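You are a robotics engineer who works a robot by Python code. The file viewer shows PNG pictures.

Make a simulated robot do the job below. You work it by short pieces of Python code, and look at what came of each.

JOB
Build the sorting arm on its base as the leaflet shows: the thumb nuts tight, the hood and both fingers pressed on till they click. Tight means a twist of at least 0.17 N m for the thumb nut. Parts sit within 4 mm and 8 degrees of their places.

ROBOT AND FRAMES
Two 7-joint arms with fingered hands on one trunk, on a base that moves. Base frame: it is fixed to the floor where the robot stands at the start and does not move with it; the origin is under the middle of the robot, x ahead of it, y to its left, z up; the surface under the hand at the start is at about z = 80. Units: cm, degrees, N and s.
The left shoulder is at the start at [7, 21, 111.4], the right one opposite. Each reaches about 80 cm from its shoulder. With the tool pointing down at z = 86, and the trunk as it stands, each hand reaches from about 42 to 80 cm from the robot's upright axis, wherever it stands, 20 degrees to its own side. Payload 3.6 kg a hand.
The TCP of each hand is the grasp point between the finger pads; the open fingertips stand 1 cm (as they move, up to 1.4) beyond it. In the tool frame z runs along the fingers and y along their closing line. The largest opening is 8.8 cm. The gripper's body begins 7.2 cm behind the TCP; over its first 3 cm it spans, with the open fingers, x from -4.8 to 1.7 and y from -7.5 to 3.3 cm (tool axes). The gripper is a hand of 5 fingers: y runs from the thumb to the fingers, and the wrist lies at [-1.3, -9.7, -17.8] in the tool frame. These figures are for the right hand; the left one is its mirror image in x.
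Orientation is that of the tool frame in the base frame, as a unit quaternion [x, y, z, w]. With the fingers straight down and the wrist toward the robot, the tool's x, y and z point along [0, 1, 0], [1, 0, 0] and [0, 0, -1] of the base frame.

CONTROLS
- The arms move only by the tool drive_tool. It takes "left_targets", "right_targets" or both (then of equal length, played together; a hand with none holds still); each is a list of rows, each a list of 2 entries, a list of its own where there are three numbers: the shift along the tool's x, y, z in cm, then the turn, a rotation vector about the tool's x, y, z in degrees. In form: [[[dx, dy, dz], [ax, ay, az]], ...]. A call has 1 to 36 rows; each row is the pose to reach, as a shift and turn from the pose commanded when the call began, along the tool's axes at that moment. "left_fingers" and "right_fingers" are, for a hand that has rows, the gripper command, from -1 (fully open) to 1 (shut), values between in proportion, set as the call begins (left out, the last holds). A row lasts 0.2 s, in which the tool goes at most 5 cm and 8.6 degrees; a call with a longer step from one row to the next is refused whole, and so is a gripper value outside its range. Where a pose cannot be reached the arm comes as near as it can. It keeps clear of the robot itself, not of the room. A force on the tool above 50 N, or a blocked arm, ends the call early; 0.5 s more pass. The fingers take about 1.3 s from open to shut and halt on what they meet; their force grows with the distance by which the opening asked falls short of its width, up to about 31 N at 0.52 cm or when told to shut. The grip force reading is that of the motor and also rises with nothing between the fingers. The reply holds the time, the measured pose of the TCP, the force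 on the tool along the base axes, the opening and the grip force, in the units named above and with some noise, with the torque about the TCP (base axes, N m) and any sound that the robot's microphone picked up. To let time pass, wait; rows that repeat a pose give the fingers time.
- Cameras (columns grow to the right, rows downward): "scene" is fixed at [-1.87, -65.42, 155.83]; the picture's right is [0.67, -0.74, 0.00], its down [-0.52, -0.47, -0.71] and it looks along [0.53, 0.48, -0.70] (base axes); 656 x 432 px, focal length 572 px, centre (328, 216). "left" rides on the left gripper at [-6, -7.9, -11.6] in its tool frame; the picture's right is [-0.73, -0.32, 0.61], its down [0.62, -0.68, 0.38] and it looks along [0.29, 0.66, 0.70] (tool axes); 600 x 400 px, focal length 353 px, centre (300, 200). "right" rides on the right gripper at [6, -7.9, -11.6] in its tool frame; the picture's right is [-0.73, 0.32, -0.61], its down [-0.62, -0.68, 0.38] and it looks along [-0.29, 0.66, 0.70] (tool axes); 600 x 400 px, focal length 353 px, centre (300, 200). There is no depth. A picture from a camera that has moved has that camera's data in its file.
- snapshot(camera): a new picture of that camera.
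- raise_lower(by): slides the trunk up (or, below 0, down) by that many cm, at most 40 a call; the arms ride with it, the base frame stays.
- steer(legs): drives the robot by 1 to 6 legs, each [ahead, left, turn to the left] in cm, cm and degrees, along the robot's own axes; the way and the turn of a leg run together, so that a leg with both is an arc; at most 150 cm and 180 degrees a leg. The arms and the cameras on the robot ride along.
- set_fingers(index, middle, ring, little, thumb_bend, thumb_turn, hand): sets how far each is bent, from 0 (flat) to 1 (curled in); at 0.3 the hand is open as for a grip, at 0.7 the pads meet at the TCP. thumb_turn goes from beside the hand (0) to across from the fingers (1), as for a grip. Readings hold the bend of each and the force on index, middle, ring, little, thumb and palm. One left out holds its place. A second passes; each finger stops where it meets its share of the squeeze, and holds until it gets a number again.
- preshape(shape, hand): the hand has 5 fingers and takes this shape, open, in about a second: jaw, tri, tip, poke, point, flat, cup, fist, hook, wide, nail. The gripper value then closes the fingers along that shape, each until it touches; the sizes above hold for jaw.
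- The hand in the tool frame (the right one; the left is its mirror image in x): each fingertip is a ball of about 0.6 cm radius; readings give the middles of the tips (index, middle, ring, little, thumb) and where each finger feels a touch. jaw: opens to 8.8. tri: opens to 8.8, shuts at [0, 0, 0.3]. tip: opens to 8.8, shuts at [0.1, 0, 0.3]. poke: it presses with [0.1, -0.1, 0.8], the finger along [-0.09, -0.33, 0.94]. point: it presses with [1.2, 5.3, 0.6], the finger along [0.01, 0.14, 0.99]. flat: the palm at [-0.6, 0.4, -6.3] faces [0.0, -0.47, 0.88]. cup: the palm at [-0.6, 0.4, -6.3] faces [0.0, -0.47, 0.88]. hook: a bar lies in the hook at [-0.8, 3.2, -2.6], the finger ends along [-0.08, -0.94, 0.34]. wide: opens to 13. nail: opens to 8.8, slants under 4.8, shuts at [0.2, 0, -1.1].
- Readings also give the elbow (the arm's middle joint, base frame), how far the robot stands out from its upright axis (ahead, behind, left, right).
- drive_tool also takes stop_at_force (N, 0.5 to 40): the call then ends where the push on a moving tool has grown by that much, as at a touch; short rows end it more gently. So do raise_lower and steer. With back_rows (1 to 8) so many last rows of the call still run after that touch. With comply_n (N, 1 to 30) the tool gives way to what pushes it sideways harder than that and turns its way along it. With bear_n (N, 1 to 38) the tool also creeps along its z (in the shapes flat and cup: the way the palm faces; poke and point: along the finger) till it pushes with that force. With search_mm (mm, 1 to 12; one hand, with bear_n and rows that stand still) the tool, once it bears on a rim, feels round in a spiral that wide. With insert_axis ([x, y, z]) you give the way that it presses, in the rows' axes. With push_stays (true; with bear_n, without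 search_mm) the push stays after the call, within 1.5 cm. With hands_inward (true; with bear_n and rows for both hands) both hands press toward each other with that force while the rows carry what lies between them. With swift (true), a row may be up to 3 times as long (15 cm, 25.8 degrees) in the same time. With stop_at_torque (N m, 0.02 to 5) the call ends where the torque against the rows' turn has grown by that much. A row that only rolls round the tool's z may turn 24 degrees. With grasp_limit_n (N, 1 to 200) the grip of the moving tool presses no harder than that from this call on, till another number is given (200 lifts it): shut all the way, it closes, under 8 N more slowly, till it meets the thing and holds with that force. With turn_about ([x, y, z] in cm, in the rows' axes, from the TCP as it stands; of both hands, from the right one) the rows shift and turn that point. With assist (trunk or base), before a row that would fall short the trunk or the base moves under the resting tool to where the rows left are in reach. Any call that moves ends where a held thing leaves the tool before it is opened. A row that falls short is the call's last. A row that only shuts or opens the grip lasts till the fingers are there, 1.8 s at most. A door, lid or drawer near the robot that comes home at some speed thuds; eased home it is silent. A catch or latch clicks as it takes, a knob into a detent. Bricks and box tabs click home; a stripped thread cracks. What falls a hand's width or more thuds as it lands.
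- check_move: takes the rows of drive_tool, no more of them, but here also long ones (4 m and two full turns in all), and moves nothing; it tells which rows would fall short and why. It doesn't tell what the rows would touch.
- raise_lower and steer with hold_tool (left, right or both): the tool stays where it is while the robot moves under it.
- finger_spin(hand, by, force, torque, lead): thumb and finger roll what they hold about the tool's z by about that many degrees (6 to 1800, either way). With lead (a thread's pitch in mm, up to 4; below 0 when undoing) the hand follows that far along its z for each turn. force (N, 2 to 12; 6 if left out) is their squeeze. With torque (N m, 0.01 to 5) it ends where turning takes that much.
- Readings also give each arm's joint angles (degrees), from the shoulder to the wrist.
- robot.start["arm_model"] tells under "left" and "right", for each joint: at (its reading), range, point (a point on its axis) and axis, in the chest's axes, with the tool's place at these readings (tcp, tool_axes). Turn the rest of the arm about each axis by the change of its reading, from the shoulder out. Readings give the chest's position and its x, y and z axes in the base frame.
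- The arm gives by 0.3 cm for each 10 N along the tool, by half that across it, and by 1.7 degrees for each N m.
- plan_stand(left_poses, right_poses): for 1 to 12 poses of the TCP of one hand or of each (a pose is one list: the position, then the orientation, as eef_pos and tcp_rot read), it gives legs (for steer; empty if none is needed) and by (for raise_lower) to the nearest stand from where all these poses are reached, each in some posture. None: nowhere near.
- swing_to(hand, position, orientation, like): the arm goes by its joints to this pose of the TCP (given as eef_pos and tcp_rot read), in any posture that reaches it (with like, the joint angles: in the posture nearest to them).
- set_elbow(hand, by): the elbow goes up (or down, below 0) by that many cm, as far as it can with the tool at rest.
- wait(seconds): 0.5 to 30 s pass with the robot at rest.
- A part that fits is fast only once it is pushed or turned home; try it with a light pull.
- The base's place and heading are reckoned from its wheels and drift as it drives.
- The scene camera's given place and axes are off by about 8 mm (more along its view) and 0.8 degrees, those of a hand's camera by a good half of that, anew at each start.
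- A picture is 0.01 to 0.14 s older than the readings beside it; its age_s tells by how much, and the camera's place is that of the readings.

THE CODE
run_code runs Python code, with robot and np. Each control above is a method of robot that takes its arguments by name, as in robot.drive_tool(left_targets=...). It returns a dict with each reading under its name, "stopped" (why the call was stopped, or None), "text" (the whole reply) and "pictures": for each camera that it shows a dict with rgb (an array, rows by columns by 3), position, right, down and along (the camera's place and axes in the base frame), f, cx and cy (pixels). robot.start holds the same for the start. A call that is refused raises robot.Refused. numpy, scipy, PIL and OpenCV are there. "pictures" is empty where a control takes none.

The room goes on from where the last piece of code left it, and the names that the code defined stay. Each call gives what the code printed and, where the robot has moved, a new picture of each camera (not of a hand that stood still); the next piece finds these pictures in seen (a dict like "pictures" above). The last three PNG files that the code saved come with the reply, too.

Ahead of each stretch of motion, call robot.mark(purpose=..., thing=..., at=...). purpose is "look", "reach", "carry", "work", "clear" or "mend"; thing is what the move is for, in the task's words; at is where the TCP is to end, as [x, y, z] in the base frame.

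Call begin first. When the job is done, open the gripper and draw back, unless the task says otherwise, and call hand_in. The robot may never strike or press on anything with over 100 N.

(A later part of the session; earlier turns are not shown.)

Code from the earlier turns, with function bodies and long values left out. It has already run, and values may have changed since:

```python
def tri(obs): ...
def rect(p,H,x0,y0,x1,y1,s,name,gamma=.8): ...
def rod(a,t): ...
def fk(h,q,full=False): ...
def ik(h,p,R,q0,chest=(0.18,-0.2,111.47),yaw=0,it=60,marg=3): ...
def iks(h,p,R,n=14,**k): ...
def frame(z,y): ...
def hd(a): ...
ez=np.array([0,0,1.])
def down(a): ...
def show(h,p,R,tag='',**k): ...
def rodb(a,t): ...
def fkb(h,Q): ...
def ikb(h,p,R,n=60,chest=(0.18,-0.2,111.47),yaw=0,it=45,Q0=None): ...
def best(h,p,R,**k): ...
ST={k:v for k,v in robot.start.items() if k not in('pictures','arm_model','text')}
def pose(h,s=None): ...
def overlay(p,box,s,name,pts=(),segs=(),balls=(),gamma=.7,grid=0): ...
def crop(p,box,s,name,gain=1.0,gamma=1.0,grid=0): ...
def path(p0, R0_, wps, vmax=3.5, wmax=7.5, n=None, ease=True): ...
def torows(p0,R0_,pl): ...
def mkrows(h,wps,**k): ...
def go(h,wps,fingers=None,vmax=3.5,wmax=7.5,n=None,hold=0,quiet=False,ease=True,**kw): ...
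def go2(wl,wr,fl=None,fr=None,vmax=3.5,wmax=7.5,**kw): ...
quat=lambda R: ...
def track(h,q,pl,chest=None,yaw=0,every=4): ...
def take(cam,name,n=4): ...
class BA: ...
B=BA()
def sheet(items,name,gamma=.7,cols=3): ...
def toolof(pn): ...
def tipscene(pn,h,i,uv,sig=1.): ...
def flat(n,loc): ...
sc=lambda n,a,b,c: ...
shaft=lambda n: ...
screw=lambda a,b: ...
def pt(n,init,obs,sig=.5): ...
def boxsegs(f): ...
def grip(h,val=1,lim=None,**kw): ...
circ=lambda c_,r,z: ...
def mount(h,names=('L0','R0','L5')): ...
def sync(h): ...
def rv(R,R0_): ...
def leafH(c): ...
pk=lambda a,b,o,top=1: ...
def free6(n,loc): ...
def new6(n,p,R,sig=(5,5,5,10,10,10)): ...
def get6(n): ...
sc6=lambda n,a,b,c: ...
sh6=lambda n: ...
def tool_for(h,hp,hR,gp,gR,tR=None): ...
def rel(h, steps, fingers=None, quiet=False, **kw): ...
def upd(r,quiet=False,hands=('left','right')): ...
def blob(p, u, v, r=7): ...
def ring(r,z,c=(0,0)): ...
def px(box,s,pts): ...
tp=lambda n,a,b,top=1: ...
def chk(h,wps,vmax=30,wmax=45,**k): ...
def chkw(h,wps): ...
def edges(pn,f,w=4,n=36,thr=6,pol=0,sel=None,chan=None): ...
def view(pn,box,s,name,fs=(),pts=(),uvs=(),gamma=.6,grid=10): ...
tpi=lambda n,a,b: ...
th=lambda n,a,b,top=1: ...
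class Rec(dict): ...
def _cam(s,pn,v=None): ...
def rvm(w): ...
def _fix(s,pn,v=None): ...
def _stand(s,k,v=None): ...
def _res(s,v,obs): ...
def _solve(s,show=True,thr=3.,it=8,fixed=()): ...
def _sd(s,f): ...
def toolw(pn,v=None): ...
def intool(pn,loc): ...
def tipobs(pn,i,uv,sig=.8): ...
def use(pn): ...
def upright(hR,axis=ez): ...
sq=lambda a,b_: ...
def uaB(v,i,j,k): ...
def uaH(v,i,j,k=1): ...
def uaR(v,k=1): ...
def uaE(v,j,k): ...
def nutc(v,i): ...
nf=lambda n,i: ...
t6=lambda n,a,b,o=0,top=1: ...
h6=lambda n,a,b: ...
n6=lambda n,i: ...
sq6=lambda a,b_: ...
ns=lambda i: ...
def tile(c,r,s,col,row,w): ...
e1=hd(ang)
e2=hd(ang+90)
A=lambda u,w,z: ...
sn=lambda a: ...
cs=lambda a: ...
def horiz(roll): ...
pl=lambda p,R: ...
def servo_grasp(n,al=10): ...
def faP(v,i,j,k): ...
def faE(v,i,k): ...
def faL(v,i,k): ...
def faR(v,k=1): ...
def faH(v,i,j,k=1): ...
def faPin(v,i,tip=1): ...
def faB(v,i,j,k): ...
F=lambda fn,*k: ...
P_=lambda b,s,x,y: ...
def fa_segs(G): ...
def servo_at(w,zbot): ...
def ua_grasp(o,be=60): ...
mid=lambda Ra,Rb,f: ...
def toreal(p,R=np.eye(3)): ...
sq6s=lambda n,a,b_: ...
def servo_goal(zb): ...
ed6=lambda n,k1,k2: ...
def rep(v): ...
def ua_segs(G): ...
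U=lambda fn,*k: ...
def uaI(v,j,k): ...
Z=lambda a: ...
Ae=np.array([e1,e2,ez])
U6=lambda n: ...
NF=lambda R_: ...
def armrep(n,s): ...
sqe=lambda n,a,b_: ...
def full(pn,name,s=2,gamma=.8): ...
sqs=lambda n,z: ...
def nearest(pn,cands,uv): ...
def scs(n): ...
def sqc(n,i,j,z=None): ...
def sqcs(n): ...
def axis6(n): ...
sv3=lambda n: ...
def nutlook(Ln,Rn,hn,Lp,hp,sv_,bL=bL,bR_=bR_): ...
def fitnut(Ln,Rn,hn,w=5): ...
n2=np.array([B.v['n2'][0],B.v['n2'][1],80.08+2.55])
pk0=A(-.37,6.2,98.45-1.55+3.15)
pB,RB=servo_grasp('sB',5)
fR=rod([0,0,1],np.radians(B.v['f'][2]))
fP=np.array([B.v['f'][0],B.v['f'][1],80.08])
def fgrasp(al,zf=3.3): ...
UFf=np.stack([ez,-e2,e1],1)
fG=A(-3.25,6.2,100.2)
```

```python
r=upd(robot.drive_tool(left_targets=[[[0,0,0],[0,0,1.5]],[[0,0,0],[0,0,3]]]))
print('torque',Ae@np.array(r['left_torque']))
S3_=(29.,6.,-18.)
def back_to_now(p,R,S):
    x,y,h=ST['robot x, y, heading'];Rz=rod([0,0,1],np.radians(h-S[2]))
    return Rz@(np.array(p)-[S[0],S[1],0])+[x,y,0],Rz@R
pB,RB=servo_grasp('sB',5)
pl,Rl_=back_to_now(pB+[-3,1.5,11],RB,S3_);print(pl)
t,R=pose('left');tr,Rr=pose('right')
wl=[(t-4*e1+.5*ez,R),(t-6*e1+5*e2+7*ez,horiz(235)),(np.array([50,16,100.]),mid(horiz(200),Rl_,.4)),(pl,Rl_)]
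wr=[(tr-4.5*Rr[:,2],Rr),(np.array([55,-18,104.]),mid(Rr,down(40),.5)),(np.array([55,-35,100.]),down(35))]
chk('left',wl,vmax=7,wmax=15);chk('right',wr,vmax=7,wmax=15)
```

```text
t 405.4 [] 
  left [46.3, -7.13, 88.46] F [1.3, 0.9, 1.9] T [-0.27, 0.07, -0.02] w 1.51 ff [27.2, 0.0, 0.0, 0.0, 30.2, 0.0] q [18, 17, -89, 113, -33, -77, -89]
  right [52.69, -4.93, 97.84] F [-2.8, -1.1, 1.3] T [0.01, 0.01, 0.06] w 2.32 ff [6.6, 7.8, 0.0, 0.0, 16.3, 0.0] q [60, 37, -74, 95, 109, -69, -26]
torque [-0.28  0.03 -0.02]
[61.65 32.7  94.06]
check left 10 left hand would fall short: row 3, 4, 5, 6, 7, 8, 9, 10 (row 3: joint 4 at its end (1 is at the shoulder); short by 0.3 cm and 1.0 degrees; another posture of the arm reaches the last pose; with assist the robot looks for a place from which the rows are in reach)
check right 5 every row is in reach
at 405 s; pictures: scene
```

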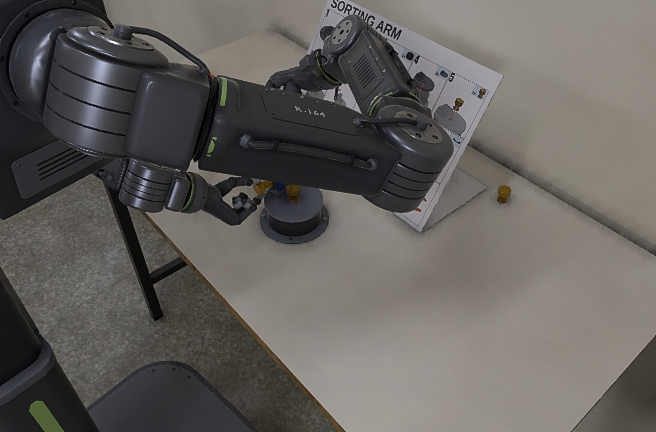

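```python
tilt=lambda R_,a:rod(e2,np.radians(a))@R_
wl=[(t-3.6*e1,horiz(240)),(t-4.5*e1+4*e2+3*ez,tilt(horiz(212),14)),(t-3*e1+13*e2+6*ez,tilt(horiz(188),38)),(np.array([52,21,95.5]),mid(tilt(horiz(180),65),Rl_,.3)),(pl,Rl_)]
chk('left',wl,vmax=5,wmax=12)
```

```text
check left 14 every row is in reach
at 405 s; pictures: scene
```

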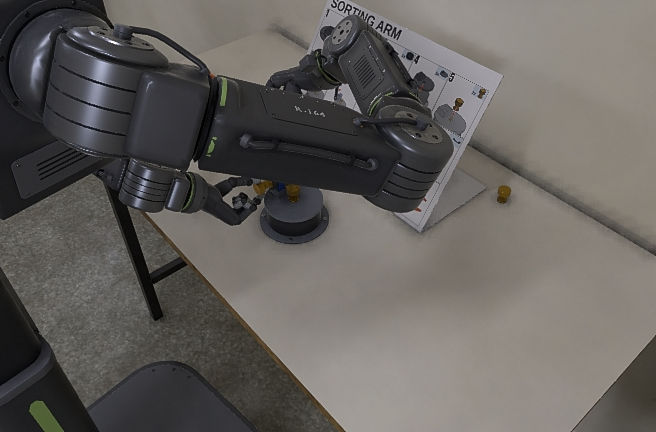

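```python
robot.mark(purpose='clear',thing='upper arm and thumb nut',at=wl[0][0].tolist())
z0=[[[0,0,0],[0,0,0]]]
upd(robot.drive_tool(left_targets=z0,right_targets=z0,left_fingers=.05,right_fingers=-.15),quiet=True)
go2([wl[0]],[wr[0]],vmax=1.6,wmax=5)
take('left','L54');take('right','R43')
```

```text
t 408.7 [] 
  left [42.83, -6.78, 88.36] F [-0.3, -0.5, 0.0] T [0.01, 0.0, 0.01] w 4.21 ff [0.0, 0.0, 0.0, 0.0, 0.0, 0.0] q [6, 20, -83, 116, -43, -67, -79]
  right [54.94, -5.14, 101.6] F [-0.2, -0.2, 0.1] T [0.02, -0.02, -0.04] w 5.04 ff [0.1, 0.0, 0.0, 0.1, 0.1, 0.0] q [67, 36, -75, 92, 114, -72, -26]
at 409 s; pictures: scene, right, left
```

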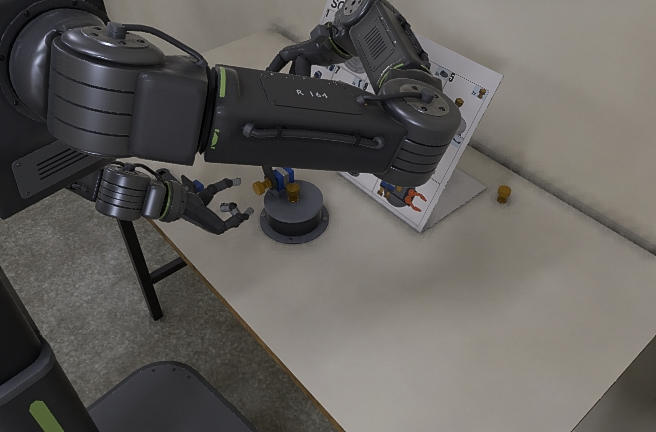

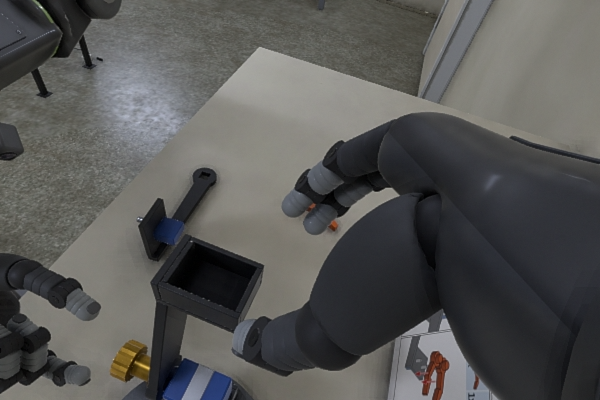

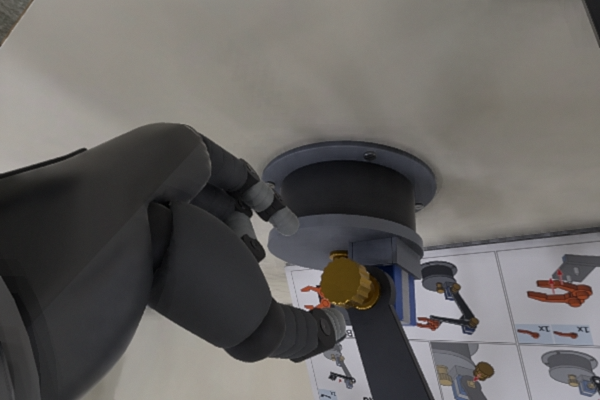

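```python
robot.mark(purpose='reach',thing='servo and thumb nut',at=pl.tolist())
go2(wl[1:],wr[1:],fl=-.3,fr=-.1,vmax=4.2,wmax=8)
take('left','L55');take('right','R44');take('scene','S17')
print(ST['left_elbow'] if 'left_elbow' in ST else [k for k in ST if 'elbow' in k], ST['right_elbow'])
```

```text
t 412.9 [] 
  left [61.72, 32.88, 94.04] F [0.4, 0.3, -0.2] T [-0.03, -0.01, 0.0] w 5.54 ff [0.0, 0.0, 0.1, 0.1, 0.0, 0.0] q [51, 58, -58, 72, 110, -78, -78]
  right [54.82, -35.05, 100.08] F [-0.2, 0.4, 0.5] T [-0.01, -0.02, 0.02] w 4.8 ff [0.1, 0.0, 0.1, 0.0, 0.1, 0.0] q [57, 90, -74, 116, 90, -39, -12]
[34.49, 45.43, 116.39] [21.0, -51.93, 125.45]
at 413 s; pictures: scene, right, left
```

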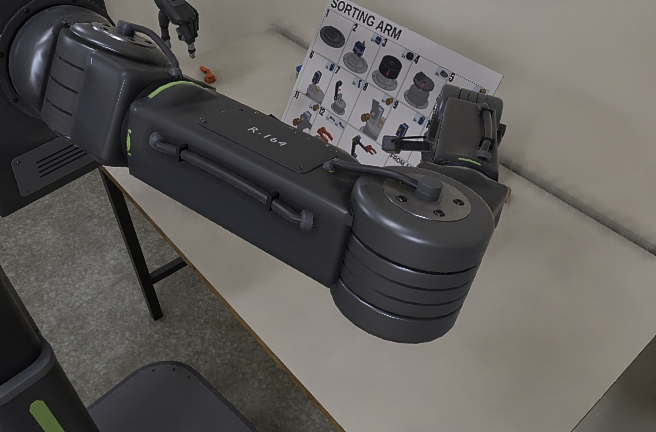

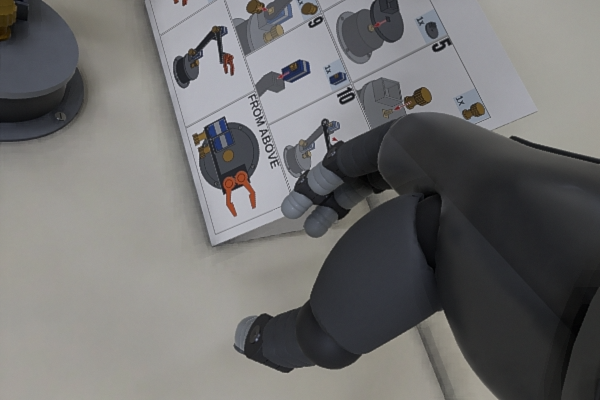

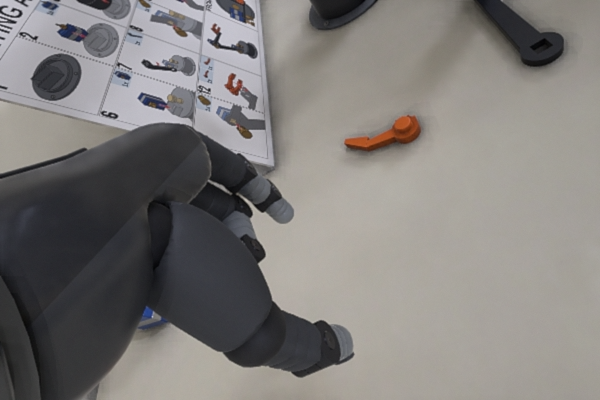

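```python
robot.mark(purpose='reach',thing='servo and thumb nut',at=(pB+[-3,1.5,11]).tolist())
upd(robot.preshape(shape='tri',hand='left'),quiet=True)
upd(robot.preshape(shape='tip',hand='right'),quiet=True)
r=upd(robot.steer(legs=[[16.6,8.5,-17.4]]));print(r['robot x, y, heading'],r['left_elbow'],r['right_elbow'])
STAND=3;B.par('stand3',B.v['stand2'],np.array([.5,.5,.5]))
take('left','L56');take('right','R45');take('scene','S18')
```

```text
t 416.8 [] 
  left [87.46, 22.26, 93.94] F [-0.9, 0.2, -0.5] T [0.0, 0.01, 0.01] w 8.07 ff [0.0, 0.0, 0.1, 0.0, 0.0, 0.0] q [51, 58, -58, 72, 110, -77, -78]
  right [60.81, -40.41, 99.99] F [0.9, 0.6, -0.2] T [-0.02, -0.01, 0.04] w 8.81 ff [0.0, 0.0, 0.0, 0.0, 0.0, 0.1] q [57, 89, -74, 116, 90, -39, -12]
[29.79, 5.42, -17.9] [64.94, 42.38, 116.48] [23.42, -46.66, 125.54]
at 418 s; pictures: scene, right, left
```

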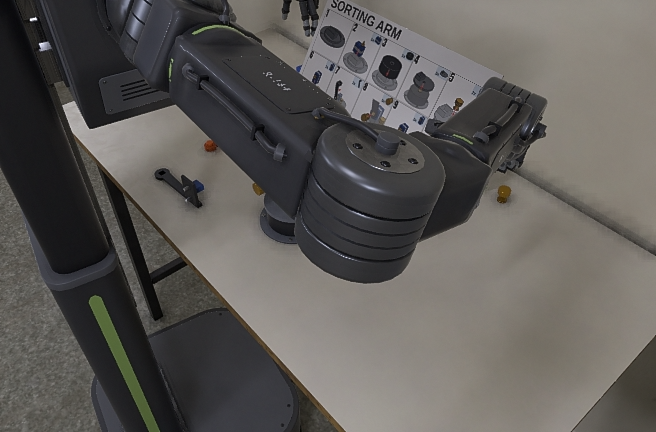

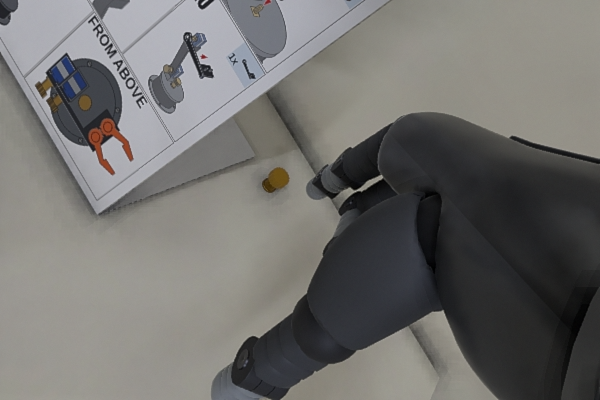

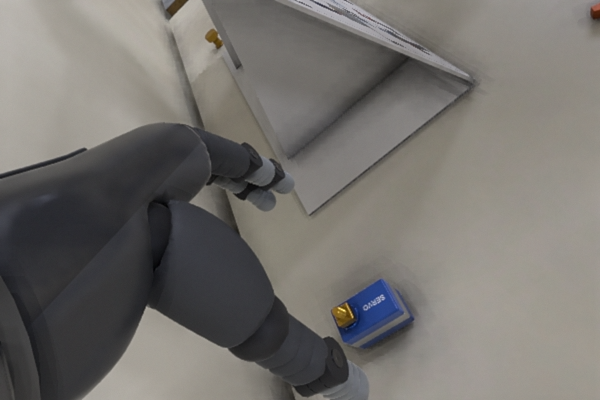

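```python
sBs=[np.array(e) for e in boxsegs(lambda a,b,c:sc('sB',a,b,c)(B.v))]
lf=lambda n:(lambda v:v[n])
b1=(310,260,440,370);b2=(60,130,320,240);b3=(400,40,520,130)
view('L56',b1,8,'a.png',fs=sBs,pts=[shaft('sB')])
view('R45',b2,5,'b.png',fs=[nf('n2',i) for i in range(4)],pts=[lf('lfBR'),lf('lfBRc')])
view('L56',b3,8,'c.png',pts=[lf('lfBL')])
```

```text
at 418 s; pictures: a.png, b.png, c.png
```

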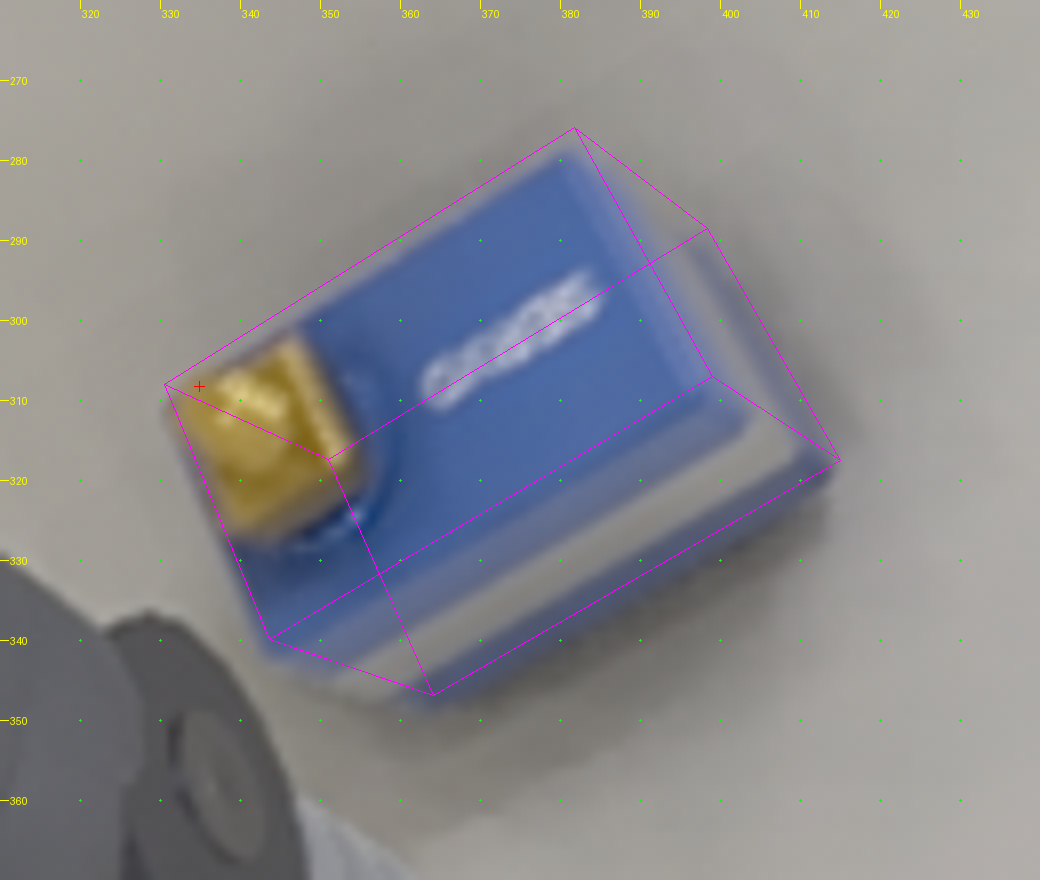

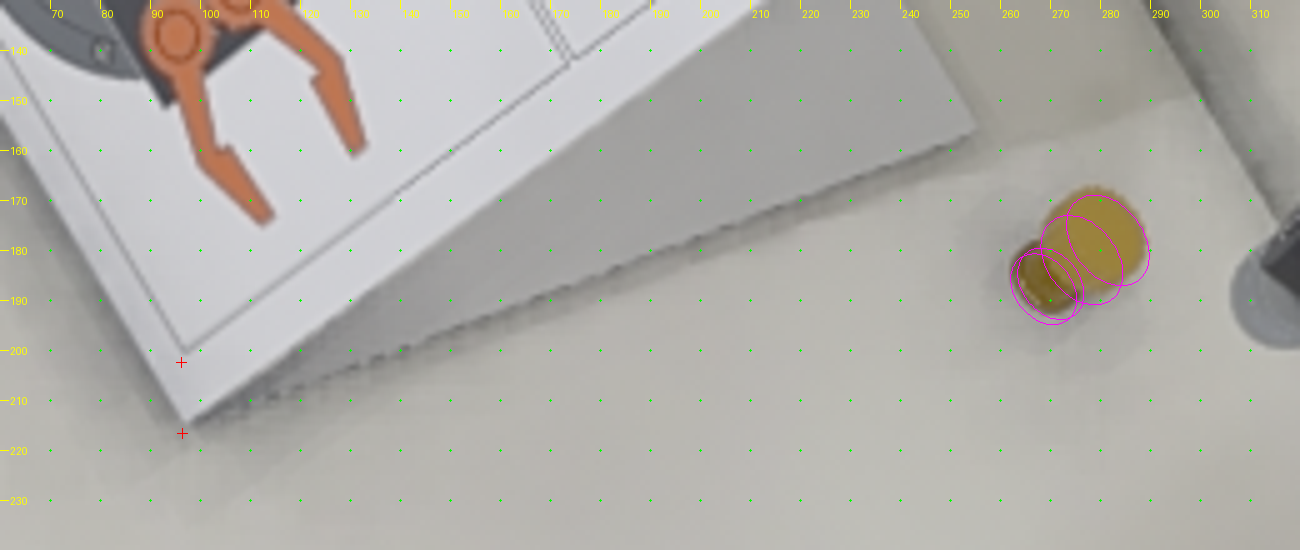

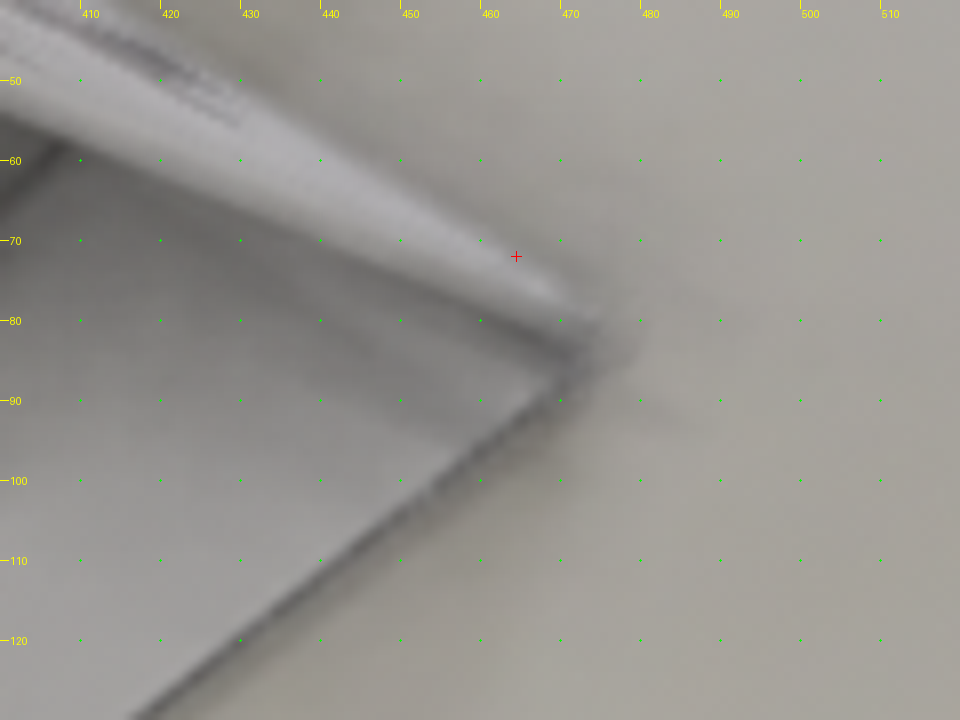

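```python
scf=lambda n:[sc(n,a,b,c) for a in(1,-1) for b in(1,-1) for c in(0,1)]
for q in [(572,145),(268,658),(708,395),(836,478),(430,712)]:
    uv=P_(b1,8,*q);B.add('L56',nearest('L56',scf('sB'),uv),uv,.8,'sB')
B.add('R45',lf('lfBR'),P_(b2,5,186,352),.5,'lf');B.add('R45',lf('lfBRc'),P_(b2,5,186,426),.6,'lf')
B.add('R45',nf('n2',0),px(b2,5,[(1095,186),(1130,203),(1146,240),(1135,272)]),.7,'n2')
B.add('R45',nf('n2',2),px(b2,5,[(1010,272),(1022,300),(1050,315)]),.7,'n2')
B.solve(show=['stand3','sB','n2'])
use('L56');use('R45')
pB,RB=servo_grasp('sB',5);n2=np.array([B.v['n2'][0],B.v['n2'][1],80.08+2.55]);Rn=down(20)
wl=[(pB+[0,0,3.6],RB)];wr=[(np.array([72,-39.5,93.]),down(25)),(n2+[0,0,3.2],Rn)]
chk('left',wl+[(pB,RB)],vmax=4,wmax=10);chk('right',wr+[(n2,Rn)],vmax=6,wmax=12)
```

```text
nearest 7 2.2
  nearest 1 2.3
  nearest 5 2.4
  nearest 4 2.3
  nearest 0 2.1
stand3 [0.06 0.02 0.26] +- [0.08 0.1  0.13]
sB [ 88.36  21.21 -10.74] +- [0.08 0.08 0.44]
n2 [ 81.29 -36.71  -0.  ] +- [0.09 0.07 0.  ]
rms 0.72 [('S3', 'ua', [2.2, -1.5]), ('R0', 'ua', [3.3, -2.2]), ('S9', 'f', [-2.4, -1.3]), ('L36', 'ts', [2.4, 1.1]), ('R25', 'ua', [1.0, -2.3]), ('L40', 'hU', [3.5, 0.3]), ('L40', 'hU', [3.1, 1.0])]
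check left 3 every row is in reach
check right 5 every row is in reach
at 420 s; pictures: scene
```

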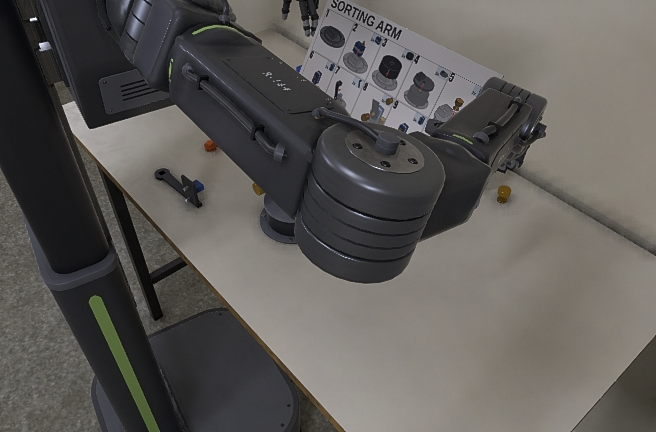

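```python
Rn=down(42)
wr=[(np.array([72,-39.5,93.]),down(36)),(n2+[0,0,3.2],Rn)]
chk('right',wr+[(n2,Rn)],vmax=6,wmax=12)
robot.mark(purpose='reach',thing='servo and thumb nut',at=wl[0][0].tolist())
go2(wl,wr,fl=-.15,fr=-.05,vmax=3.5)
take('left','L57');take('right','R46')
view('L57',(240,200,440,370),6,'a.png',fs=[np.array(e) for e in boxsegs(lambda a,b,c:sc('sB',a,b,c)(B.v))],pts=[shaft('sB')])
view('R46',(160,170,360,370),5,'b.png',fs=[nf('n2',i) for i in range(4)])
print(toolw('L57')[0]-pB,toolw('R46')[0]-n2)
```

```text
check right 5 every row is in reach
t 425.4 [] 
  left [89.35, 20.69, 86.71] F [-0.2, -0.1, 0.2] T [-0.03, 0.0, 0.02] w 4.99 ff [0.1, 0.0, 0.1, 0.0, 0.0, 0.1] q [54, 48, -67, 55, 112, -73, -89]
  right [81.22, -37.03, 85.9] F [0.4, -0.3, -0.1] T [-0.01, 0.0, 0.01] w 4.61 ff [0.1, 0.0, 0.0, 0.1, 0.1, 0.1] q [58, 34, -69, 46, 105, -53, -66]
[0.07 0.01 3.6 ] [ 0.09 -0.16  3.2 ]
at 425 s; pictures: scene, right, left, a.png, b.png
```

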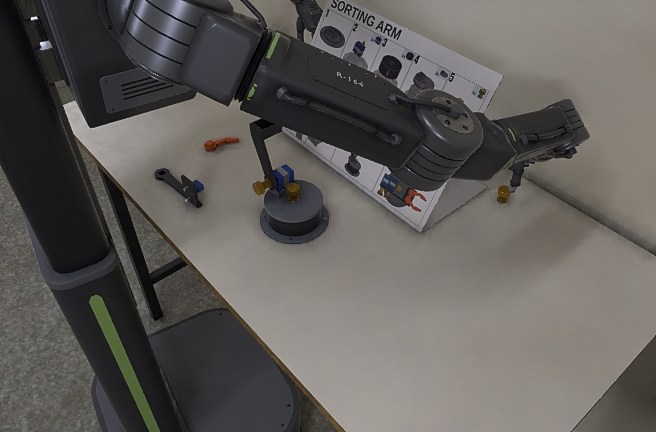

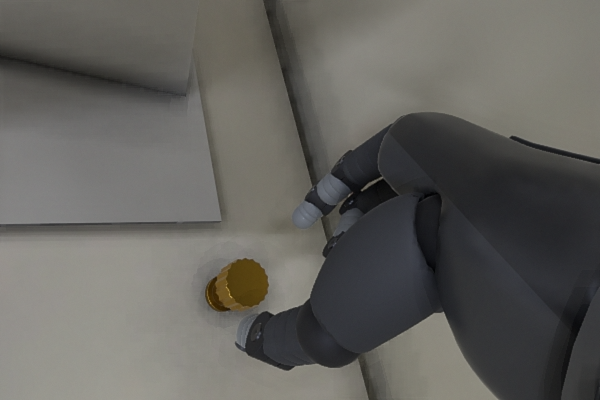

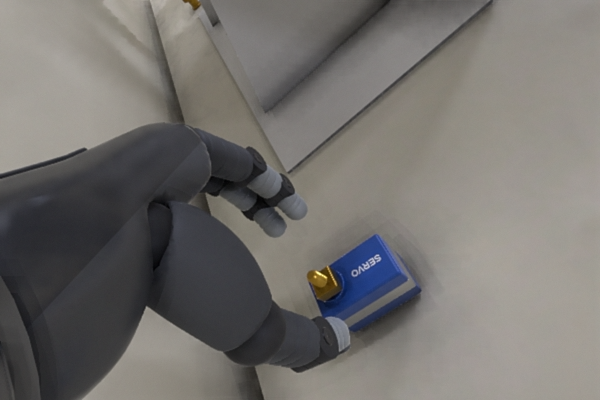

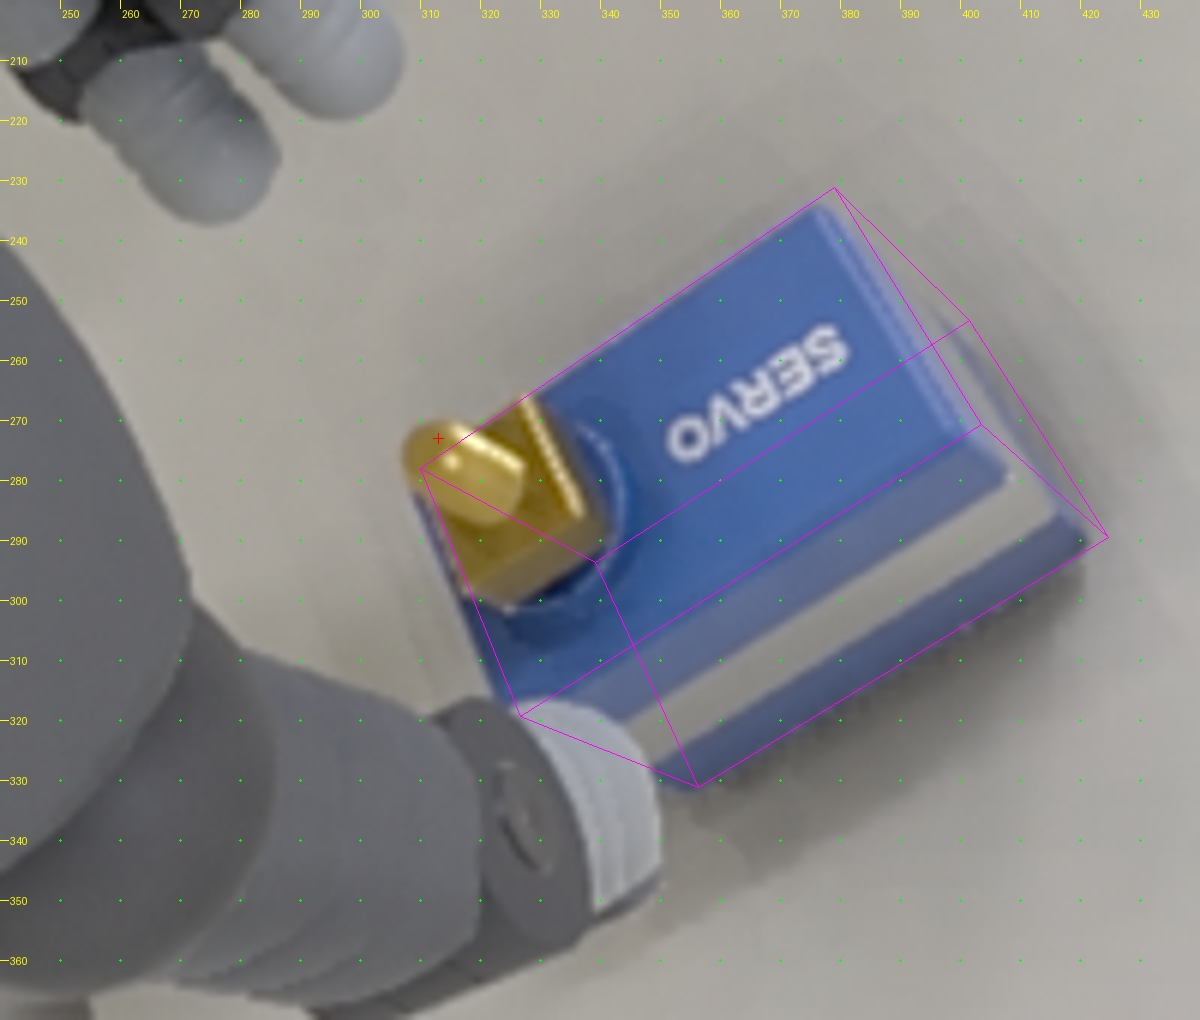

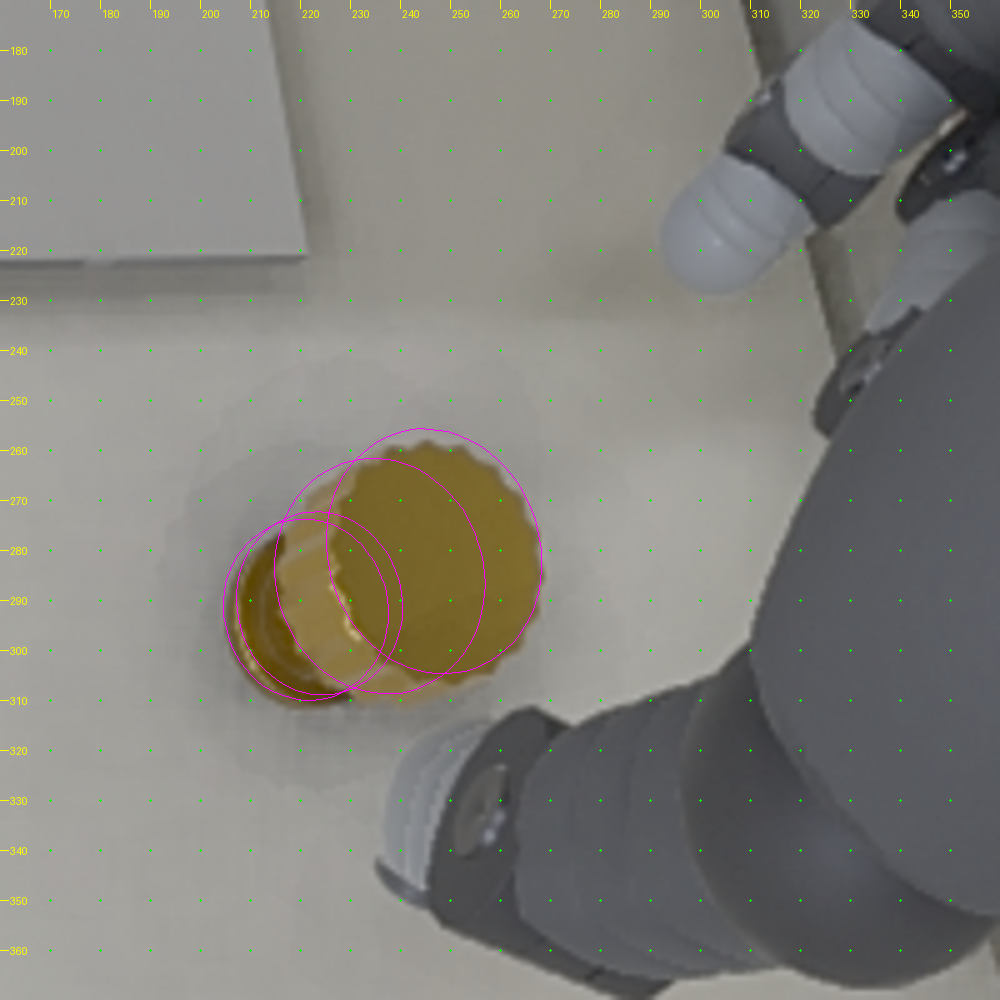

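```python
b1=(240,200,440,370);b2=(160,170,360,370)
for q in [(820,198),(968,440),(1093,540),(685,795)]:
    uv=P_(b1,6,*q);B.add('L57',nearest('L57',scf('sB'),uv),uv,.7,'sB')
B.add('L57',shaft('sB'),P_(b1,6,428,445),.8,'sB')
B.add('R46',nf('n2',0),px(b2,5,[(428,442),(480,457),(520,495),(543,570),(525,640),(480,678),(400,676),(350,632),(330,560),(350,485)]),.7,'n2')
B.add('R46',nf('n2',2),px(b2,5,[(226,620),(245,680),(300,710),(245,560)]),.7,'n2')
B.solve(show=['stand3','sB','n2'])
tl,Rl=use('L57');tr,Rr=use('R46')
pB,RB=servo_grasp('sB',5);n2=np.array([B.v['n2'][0],B.v['n2'][1],80.08+2.55]);print(tl-pB,tr-n2,rv(RB,Rl),rv(Rn,Rr))
robot.mark(purpose='reach',thing='servo and thumb nut',at=pB.tolist())
go2([(pB+[0,0,2],RB),(pB,RB)],[(n2+[0,0,1.8],Rn),(n2,Rn)],vmax=1.1,stop_at_force=5)
take('left','L58');take('right','R47')
view('L58',(240,170,460,370),5,'a.png',fs=[np.array(e) for e in boxsegs(lambda a,b,c:sc('sB',a,b,c)(B.v))],pts=[shaft('sB')])
view('R47',(190,170,390,370),5,'b.png',fs=[nf('n2',i) for i in range(4)])
print(toolw('L58')[0]-pB,toolw('R47')[0]-n2)
```

```text
nearest 7 2.9
  nearest 5 3.5
  nearest 4 2.7
  nearest 0 2.5
stand3 [0.04 0.05 0.31] +- [0.07 0.08 0.11]
sB [ 88.39  21.24 -10.74] +- [0.08 0.07 0.34]
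n2 [ 81.3  -36.72  -0.  ] +- [0.08 0.06 0.  ]
rms 0.72 [('S3', 'ua', [2.2, -1.5]), ('R0', 'ua', [3.3, -2.2]), ('S9', 'f', [-2.4, -1.3]), ('L36', 'ts', [2.4, 1.1]), ('R25', 'ua', [1.0, -2.3]), ('L40', 'hU', [3.5, 0.3]), ('L40', 'hU', [3.1, 1.0])]
[-0.05  0.05  3.62] [ 0.09 -0.05  3.22] [ 0.04  0.03 -0.04] [-0.1  -0.1   0.07]
t 427.5 [] 
  left [89.54, 20.46, 82.94] F [-1.1, -0.1, 0.1] T [-0.05, 0.02, 0.0] w 4.99 ff [0.1, 0.1, 0.1, 0.0, 0.1, 0.0] q [52, 42, -66, 45, 112, -72, -95]
  right [81.17, -36.93, 82.47] F [-0.2, -0.6, -0.2] T [-0.03, 0.0, -0.03] w 4.61 ff [0.0, 0.1, 0.0, 0.1, 0.0, 0.0] q [56, 29, -67, 36, 106, -52, -74]
[-0.03 -0.07 -0.13] [ 0.15  0.09 -0.14]
at 427 s; pictures: scene, right, left, a.png, b.png
```

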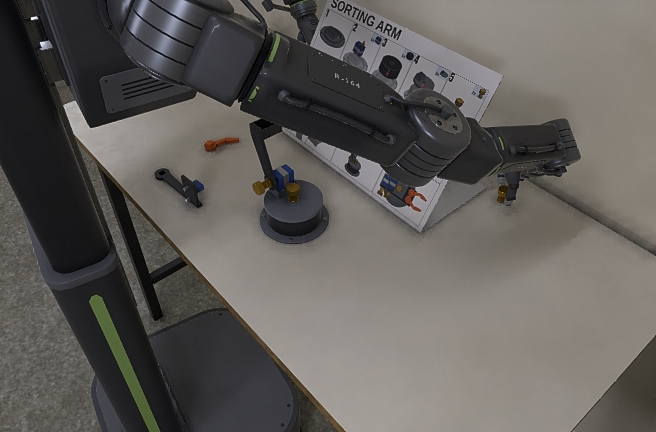

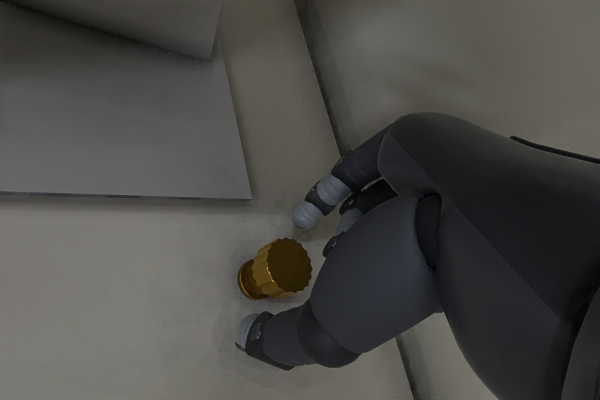

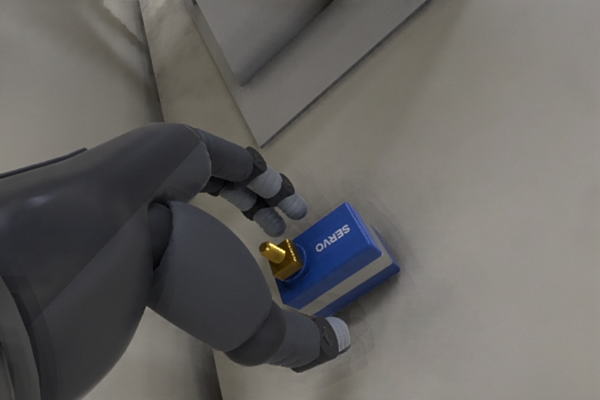

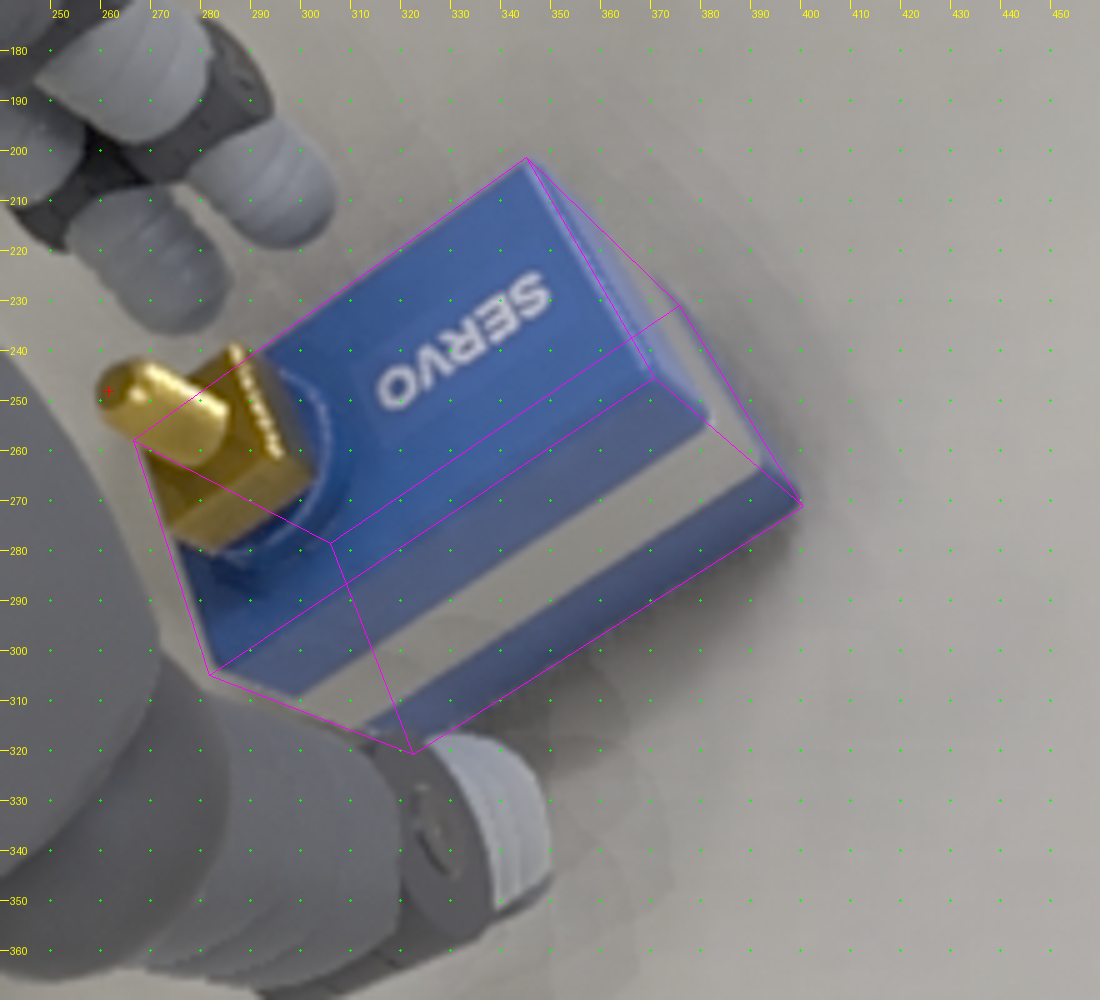

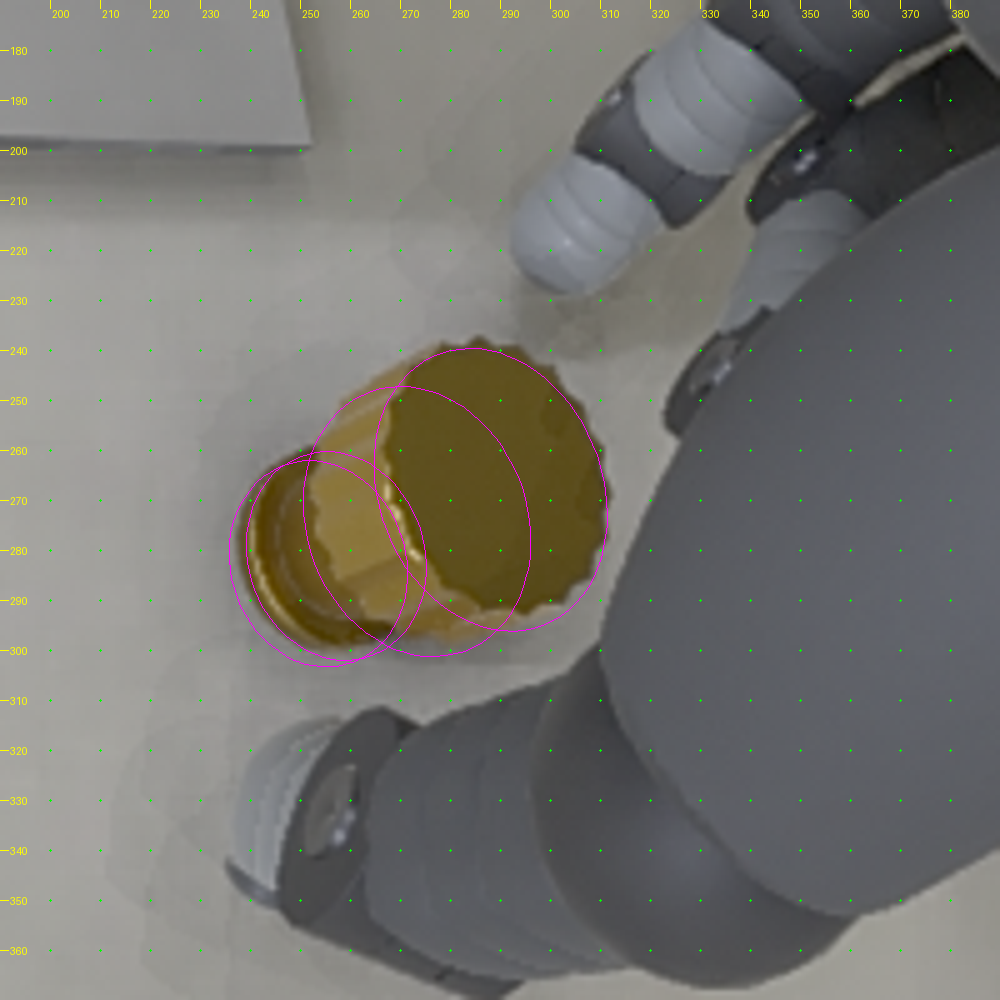

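```python
robot.mark(purpose='reach',thing='servo and thumb nut',at=pB.tolist())
grip('left',1,lim=16);grip('right',1,lim=9)
take('left','L59');take('right','R48')
view('L59',(240,170,460,370),5,'a.png',fs=[np.array(e) for e in boxsegs(lambda a,b,c:sc('sB',a,b,c)(B.v))],pts=[shaft('sB')])
view('R48',(190,170,390,370),5,'b.png',fs=[nf('n2',i) for i in range(4)])
```

```text
t 429.3 [] 
  left [89.58, 20.47, 82.93] F [0.05, -0.08, 0.28] T [0.02, 0.01, 0.03] w 2.13 ff [6.5, 6.5, 0.0, 0.0, 12.9, 0.1] q [52, 42, -66, 45, 112, -72, -95]
  tips [[-0.69, 1.4, 0.34], [0.69, 1.41, 0.32], [1.99, -0.54, -4.85], [2.92, -0.74, -5.29], [0.07, -1.84, 0.21]] gf 15.3 {'left_touch': [[-0.67, 1.03, 0.28], [0.77, 1.02, 0.33], None, None, [0.05, -1.48, 0.19]]}
t 431.3 [] 
  right [81.19, -36.91, 82.47] F [0.0, -0.15, 0.2] T [-0.02, -0.05, 0.0] w 1.92 ff [7.9, 0.0, 0.0, 0.0, 7.9, 0.1] q [56, 29, -67, 36, 106, -52, -74]
  tips [[-0.02, 1.56, 0.29], [-0.67, -0.3, -4.42], [-2.13, -0.57, -5.05], [-3.07, -0.53, -5.52], [-0.05, -1.57, 0.23]] gf 8.5 {'right_touch': [[0.05, 1.13, 0.34], None, None, None, [0.05, -1.1, 0.21]]}
at 431 s; pictures: scene, right, left, a.png, b.png
```

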